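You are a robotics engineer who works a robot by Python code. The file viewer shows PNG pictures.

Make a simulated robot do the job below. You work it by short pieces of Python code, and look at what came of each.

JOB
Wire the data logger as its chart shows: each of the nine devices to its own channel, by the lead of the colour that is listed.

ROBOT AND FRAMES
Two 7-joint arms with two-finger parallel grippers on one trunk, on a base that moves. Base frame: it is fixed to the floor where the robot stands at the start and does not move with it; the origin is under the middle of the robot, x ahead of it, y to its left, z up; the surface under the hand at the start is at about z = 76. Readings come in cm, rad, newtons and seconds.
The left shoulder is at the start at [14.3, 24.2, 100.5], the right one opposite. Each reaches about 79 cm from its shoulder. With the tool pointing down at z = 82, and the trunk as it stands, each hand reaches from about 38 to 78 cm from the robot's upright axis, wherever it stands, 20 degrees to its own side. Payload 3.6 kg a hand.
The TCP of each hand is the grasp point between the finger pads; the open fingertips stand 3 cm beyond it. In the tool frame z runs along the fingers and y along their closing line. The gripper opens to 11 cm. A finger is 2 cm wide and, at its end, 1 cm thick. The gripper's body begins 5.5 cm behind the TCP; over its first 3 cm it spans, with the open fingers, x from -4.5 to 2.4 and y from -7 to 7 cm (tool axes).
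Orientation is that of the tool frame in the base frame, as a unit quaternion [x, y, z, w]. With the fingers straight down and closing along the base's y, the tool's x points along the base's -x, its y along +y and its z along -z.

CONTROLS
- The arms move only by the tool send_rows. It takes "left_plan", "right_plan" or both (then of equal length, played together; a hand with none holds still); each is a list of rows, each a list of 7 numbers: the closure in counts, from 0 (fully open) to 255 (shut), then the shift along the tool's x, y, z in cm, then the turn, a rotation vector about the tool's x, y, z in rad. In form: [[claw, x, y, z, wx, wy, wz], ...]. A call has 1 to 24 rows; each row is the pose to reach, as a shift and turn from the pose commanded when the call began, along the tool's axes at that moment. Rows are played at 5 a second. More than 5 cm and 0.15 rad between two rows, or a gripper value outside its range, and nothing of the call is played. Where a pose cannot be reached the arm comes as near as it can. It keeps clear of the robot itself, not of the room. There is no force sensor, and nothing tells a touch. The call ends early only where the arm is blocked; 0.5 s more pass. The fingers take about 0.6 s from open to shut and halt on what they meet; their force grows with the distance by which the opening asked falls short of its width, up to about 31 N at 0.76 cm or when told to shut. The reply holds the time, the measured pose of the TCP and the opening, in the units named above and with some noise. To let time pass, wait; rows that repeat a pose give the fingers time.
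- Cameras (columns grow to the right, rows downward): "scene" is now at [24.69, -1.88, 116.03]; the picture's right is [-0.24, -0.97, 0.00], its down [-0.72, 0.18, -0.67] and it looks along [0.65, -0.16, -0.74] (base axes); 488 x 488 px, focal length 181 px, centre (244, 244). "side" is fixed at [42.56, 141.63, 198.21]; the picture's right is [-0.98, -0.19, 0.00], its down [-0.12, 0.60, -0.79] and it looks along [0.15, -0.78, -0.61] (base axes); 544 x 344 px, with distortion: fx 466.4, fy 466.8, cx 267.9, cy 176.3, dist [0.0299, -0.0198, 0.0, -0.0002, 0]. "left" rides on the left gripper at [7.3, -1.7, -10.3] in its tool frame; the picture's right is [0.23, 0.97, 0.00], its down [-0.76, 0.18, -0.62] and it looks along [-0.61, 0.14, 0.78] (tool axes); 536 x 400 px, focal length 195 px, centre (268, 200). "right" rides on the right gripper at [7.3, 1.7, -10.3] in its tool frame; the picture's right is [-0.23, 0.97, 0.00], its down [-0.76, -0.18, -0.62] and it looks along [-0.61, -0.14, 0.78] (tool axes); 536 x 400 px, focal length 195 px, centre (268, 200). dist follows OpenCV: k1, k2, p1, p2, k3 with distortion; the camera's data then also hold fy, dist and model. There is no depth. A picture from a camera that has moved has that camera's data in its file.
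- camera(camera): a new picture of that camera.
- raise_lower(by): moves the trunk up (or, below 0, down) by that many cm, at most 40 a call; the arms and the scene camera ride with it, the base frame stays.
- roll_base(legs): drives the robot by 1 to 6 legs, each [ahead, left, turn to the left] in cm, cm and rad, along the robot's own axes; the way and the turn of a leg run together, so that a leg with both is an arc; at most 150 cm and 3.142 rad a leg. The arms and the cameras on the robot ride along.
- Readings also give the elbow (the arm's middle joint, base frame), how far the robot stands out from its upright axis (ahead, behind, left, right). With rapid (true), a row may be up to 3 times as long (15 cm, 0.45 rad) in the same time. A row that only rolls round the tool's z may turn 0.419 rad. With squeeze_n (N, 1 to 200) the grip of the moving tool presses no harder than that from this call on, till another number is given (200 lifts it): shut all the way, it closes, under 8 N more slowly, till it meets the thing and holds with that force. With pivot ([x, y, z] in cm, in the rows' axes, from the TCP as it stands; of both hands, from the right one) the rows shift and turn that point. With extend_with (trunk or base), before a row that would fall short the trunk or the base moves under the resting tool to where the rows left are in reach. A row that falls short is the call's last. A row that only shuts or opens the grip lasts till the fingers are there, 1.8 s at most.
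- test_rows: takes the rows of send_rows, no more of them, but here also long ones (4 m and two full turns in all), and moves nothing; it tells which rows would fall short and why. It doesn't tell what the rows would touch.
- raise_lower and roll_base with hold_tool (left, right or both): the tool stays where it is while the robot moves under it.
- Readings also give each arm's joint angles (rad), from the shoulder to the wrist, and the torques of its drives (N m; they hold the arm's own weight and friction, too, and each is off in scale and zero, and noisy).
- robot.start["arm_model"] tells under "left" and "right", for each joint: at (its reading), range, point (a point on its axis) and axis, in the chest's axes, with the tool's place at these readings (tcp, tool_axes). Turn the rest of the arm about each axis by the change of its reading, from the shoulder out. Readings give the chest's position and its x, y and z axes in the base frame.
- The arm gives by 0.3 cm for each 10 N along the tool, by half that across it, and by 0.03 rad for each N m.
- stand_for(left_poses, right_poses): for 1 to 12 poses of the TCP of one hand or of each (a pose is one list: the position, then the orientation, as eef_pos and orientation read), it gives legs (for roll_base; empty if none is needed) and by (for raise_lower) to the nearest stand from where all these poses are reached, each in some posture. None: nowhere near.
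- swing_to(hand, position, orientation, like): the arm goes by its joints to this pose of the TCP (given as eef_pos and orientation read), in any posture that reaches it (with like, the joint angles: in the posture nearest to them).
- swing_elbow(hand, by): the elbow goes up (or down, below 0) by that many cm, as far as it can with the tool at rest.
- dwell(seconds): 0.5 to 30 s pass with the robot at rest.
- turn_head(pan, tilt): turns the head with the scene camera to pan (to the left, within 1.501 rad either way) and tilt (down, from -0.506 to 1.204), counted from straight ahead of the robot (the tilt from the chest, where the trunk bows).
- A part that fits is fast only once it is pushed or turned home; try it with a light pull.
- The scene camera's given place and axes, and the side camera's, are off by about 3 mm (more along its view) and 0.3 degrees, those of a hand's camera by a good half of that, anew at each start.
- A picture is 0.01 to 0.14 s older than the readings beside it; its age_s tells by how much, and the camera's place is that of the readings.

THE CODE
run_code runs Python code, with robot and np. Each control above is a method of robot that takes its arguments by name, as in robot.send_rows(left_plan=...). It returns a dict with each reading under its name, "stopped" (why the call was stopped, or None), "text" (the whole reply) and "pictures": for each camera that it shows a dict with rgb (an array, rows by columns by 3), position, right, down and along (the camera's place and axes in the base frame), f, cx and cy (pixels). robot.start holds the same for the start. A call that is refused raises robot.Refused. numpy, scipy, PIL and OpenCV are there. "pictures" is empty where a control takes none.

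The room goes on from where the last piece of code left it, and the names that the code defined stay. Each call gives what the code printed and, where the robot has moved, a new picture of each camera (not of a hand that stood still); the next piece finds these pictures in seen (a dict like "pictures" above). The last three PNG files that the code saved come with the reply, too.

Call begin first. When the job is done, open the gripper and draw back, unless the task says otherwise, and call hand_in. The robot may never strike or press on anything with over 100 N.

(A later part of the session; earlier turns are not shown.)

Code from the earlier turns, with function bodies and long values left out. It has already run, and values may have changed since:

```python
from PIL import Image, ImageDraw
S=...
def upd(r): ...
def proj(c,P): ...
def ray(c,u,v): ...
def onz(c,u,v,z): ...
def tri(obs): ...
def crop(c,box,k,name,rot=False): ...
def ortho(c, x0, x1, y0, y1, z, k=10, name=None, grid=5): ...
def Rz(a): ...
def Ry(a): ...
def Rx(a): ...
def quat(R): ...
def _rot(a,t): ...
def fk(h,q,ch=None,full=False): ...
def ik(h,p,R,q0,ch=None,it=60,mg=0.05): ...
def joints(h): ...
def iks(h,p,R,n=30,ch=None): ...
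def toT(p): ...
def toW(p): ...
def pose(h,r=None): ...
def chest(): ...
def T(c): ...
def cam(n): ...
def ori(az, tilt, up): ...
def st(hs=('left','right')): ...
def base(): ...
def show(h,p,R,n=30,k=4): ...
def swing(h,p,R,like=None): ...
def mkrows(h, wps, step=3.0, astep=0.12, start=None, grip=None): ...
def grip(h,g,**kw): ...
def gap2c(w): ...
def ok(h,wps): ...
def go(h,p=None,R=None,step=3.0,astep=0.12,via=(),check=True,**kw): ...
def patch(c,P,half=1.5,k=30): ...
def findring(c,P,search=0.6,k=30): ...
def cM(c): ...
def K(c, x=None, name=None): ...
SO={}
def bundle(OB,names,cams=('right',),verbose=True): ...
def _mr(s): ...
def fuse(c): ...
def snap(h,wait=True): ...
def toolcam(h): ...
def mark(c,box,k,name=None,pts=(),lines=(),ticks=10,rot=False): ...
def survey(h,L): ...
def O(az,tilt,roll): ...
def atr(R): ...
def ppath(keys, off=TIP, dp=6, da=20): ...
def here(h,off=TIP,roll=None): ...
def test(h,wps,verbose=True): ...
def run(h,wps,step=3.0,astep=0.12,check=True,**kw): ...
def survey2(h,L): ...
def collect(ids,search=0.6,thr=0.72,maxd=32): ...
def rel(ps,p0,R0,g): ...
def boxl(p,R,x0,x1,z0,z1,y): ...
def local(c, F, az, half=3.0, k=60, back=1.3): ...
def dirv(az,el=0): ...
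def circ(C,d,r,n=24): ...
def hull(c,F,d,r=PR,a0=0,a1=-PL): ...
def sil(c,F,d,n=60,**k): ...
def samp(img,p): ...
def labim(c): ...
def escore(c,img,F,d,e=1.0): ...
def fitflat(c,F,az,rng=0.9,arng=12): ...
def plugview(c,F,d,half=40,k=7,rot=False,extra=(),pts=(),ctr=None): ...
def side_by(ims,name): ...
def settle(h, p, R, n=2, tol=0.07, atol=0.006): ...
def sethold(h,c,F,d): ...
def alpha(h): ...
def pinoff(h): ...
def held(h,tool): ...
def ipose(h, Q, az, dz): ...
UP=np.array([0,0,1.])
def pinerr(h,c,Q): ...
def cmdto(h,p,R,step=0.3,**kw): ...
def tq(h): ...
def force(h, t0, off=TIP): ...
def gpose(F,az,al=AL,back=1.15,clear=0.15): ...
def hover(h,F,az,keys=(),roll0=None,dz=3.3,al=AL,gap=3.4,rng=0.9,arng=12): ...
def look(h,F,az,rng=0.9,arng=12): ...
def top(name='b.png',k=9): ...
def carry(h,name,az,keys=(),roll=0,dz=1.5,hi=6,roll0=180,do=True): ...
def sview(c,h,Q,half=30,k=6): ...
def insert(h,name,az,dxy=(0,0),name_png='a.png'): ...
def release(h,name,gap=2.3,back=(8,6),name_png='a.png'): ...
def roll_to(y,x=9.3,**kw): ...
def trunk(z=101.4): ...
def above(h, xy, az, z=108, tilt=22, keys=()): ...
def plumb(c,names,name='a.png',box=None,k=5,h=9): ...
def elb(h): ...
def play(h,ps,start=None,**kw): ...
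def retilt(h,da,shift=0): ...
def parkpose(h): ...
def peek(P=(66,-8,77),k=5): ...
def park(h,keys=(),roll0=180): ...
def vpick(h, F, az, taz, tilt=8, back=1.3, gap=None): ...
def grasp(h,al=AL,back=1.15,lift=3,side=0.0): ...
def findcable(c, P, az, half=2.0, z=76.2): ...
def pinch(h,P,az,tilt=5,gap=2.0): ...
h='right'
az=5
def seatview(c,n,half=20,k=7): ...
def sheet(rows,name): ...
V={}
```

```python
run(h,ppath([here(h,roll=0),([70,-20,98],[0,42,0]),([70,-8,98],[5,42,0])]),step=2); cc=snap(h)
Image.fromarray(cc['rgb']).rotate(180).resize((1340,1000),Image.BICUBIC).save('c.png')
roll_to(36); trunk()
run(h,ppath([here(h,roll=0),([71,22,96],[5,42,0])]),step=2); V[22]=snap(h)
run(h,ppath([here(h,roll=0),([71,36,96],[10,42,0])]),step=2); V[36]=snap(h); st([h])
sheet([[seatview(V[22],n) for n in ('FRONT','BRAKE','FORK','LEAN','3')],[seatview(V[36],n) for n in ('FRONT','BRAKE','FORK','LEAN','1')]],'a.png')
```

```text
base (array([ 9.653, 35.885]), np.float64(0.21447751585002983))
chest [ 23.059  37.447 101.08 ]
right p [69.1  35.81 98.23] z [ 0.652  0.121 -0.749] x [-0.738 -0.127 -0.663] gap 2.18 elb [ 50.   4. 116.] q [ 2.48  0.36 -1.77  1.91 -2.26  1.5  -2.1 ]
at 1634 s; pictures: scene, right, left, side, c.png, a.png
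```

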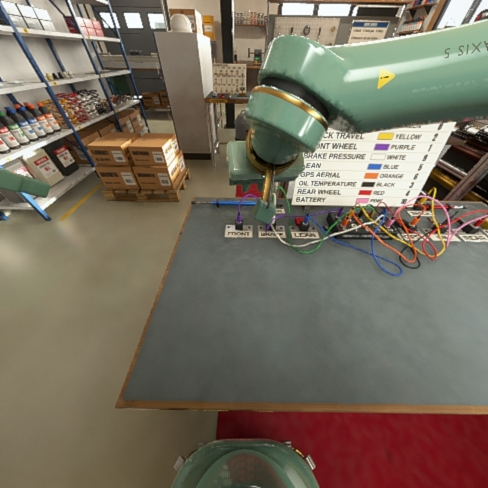

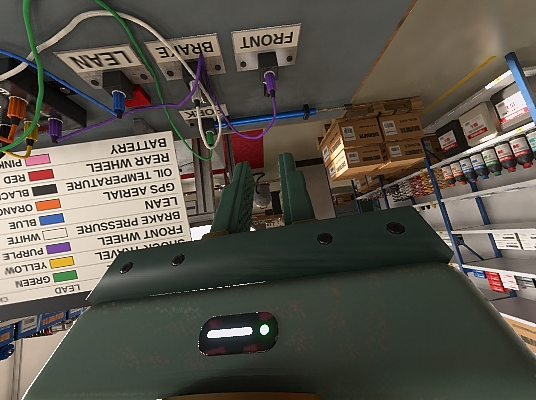

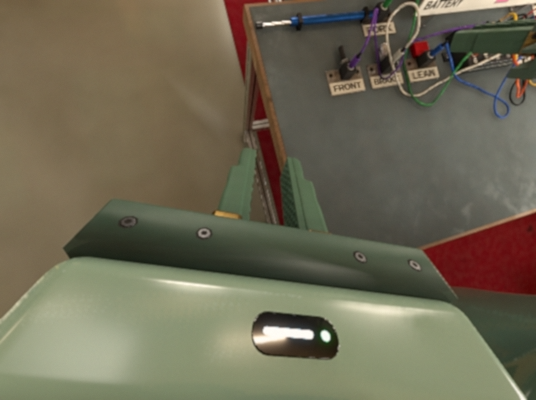

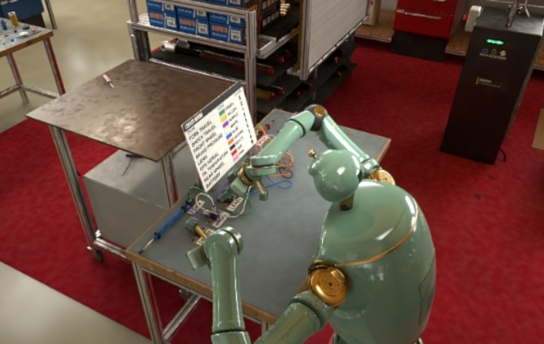

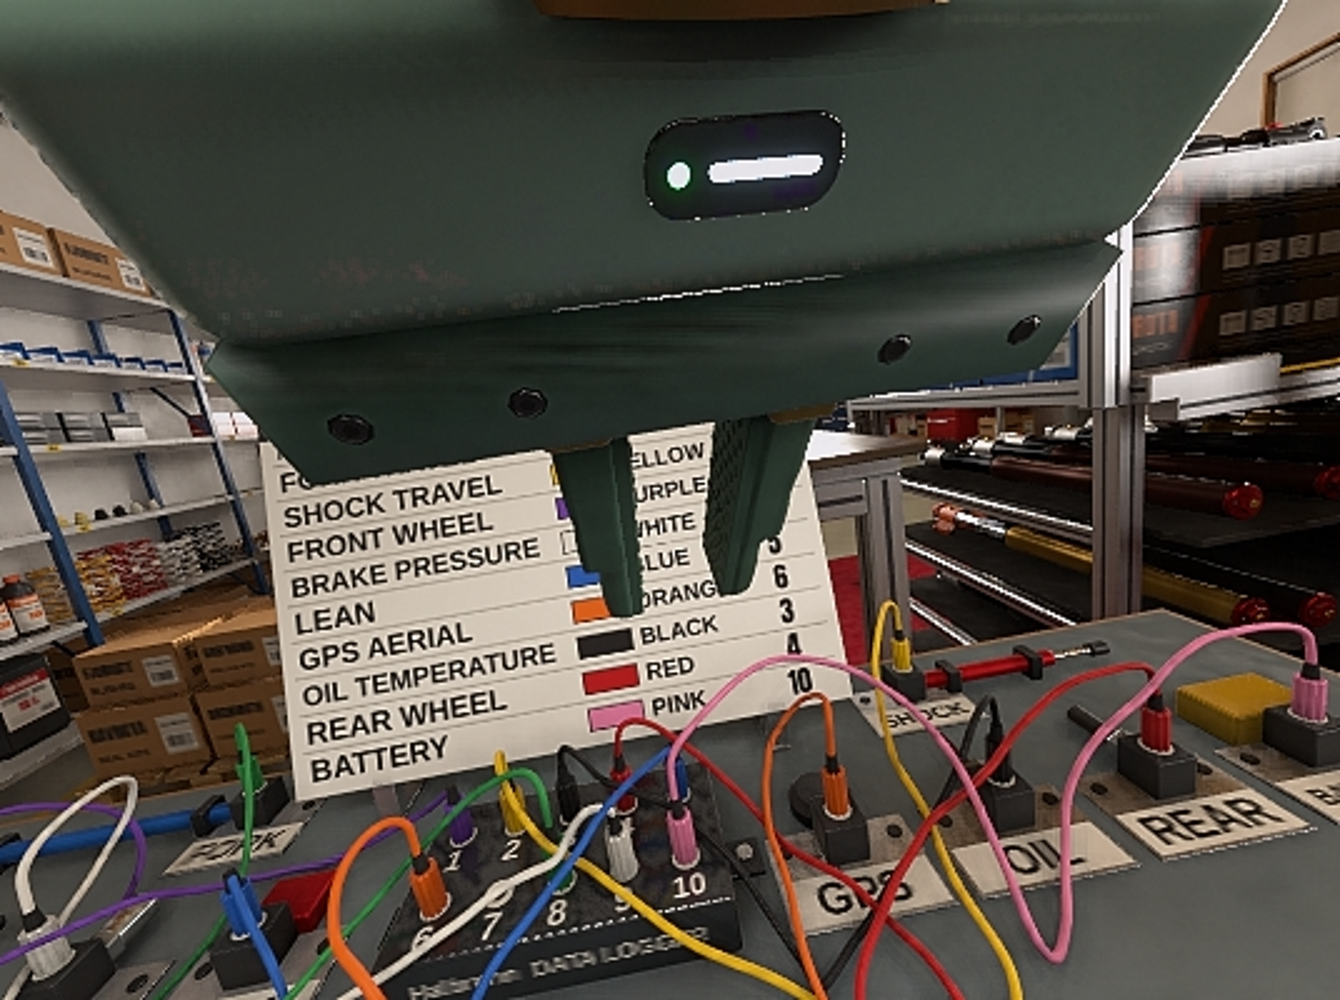

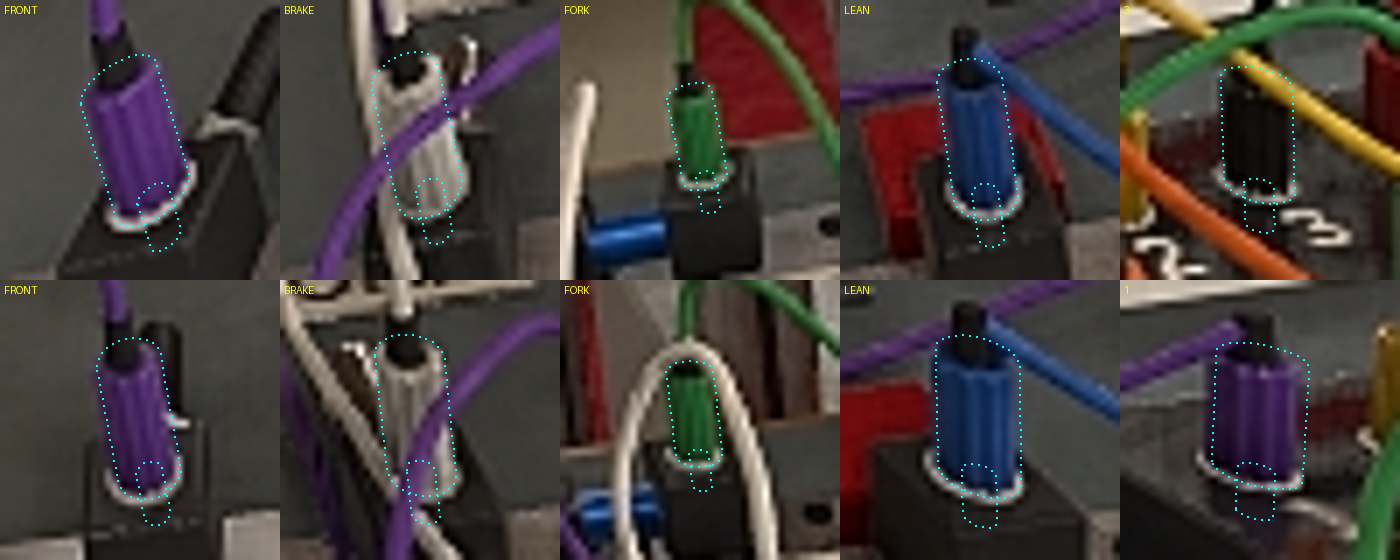

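```python
run(h,ppath([here(h,roll=0),([68,30,101],[12,42,0]),([66,26,103],[22,42,180])])); park(h)
roll_to(20,x=-3); grip('right',0); grip('left',0); upd(robot.dwell(seconds=2))
cl=T(cam('scene')); Image.fromarray(cl['rgb']).crop((60,300,260,400)).resize((1200,600),Image.BICUBIC).save('c.png')
roll_to(0,x=2); upd(robot.dwell(seconds=2)); top(); st()
Image.fromarray(S['top']['rgb']).crop((100,80,400,270)).resize((1350,855),Image.BICUBIC).save('a.png')
```

```text
base (array([-2.998, 20.504]), np.float64(0.15718173633694832))
base (array([2.341, 0.333]), np.float64(-0.014705602202297996))
left p [ 49.77  31.48 104.97] z [ 0.606 -0.281 -0.744] x [ 0.675 -0.314  0.668] gap 11.0 elb [ 22.  55. 103.] q [ 2.32  1.45 -1.25  2.24 -1.89  1.7  -0.08]
right p [ 49.71 -31.16 103.56] z [ 0.611  0.28  -0.741] x [0.674 0.306 0.672] gap 10.98 elb [ 22. -55. 102.] q [ 1.98  1.48 -0.93  2.29 -1.92  1.69 -0.06]
at 1655 s; pictures: scene, right, left, side, c.png, b.png, a.png
```

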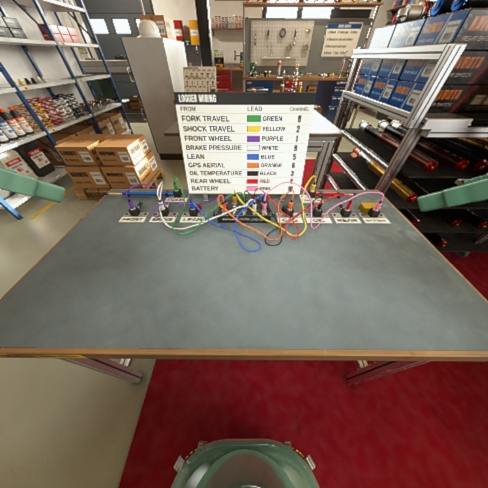

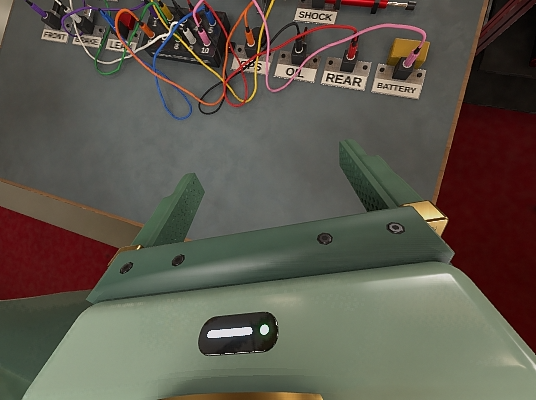

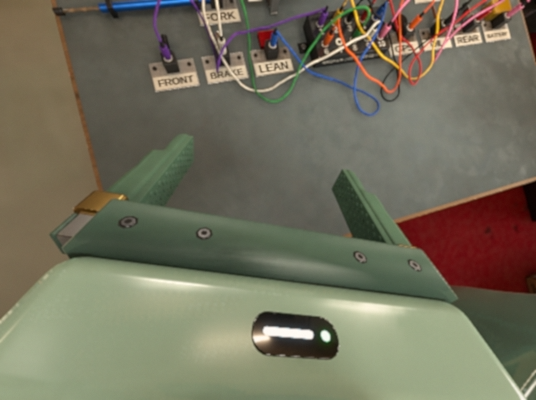

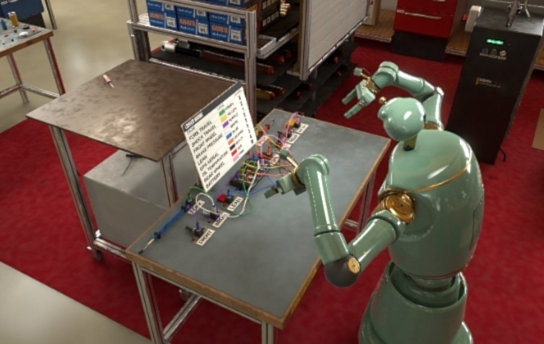

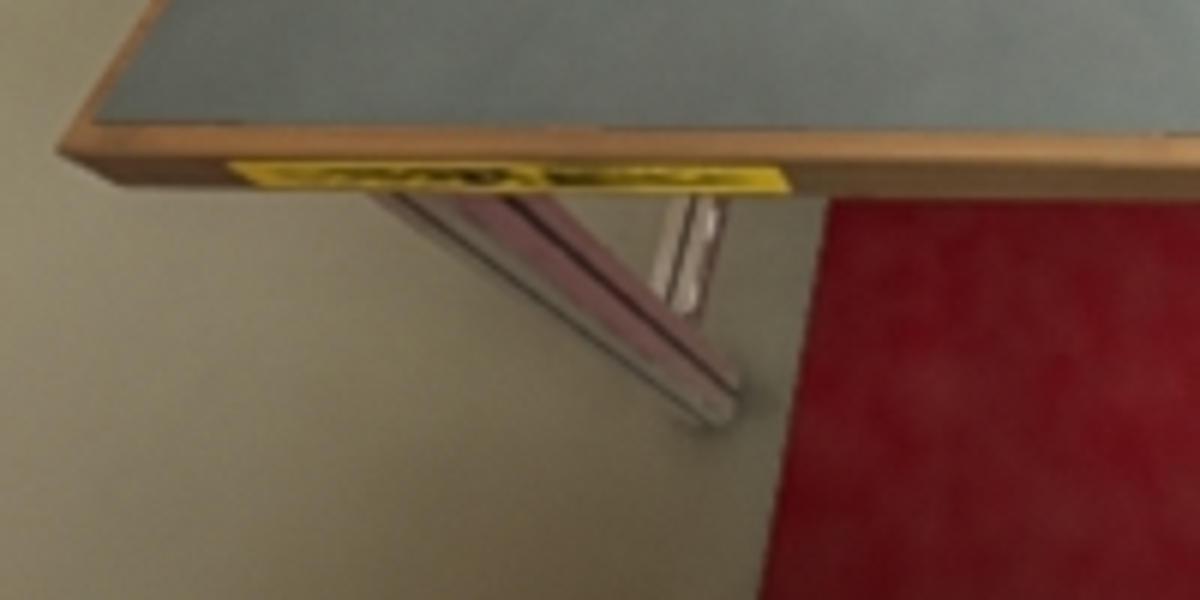

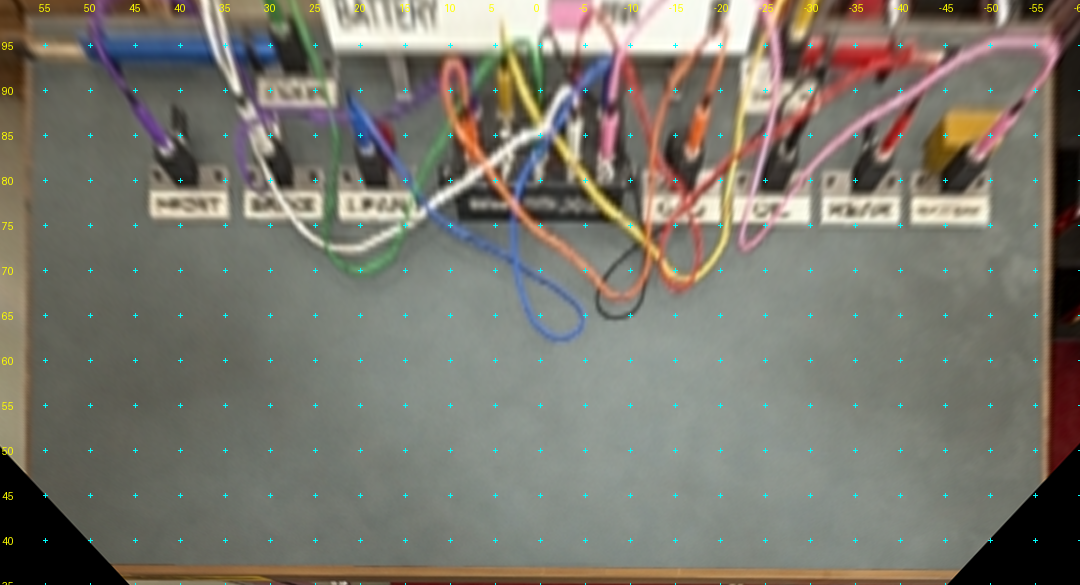

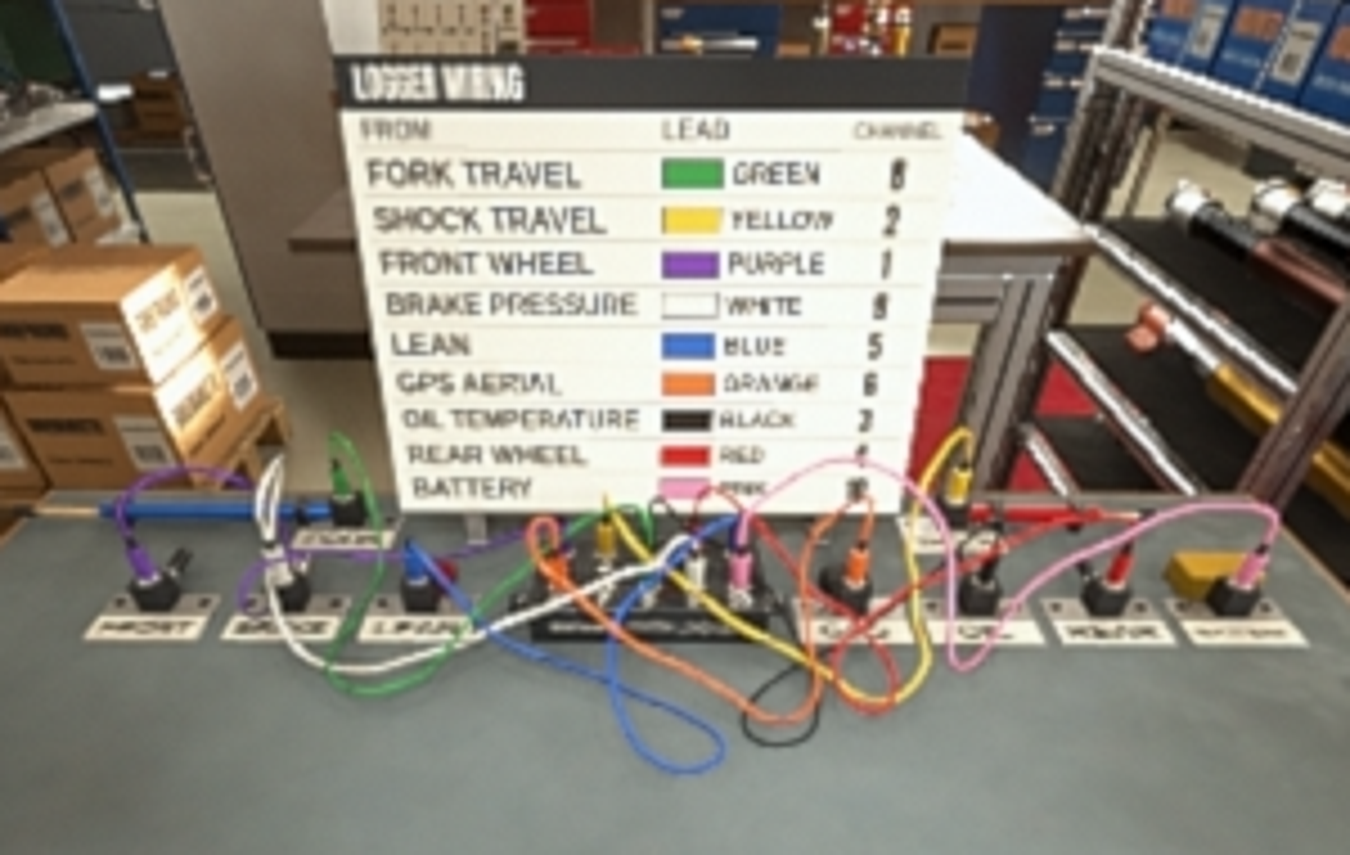

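Request:
hand_in()

```text
Handed in.
```

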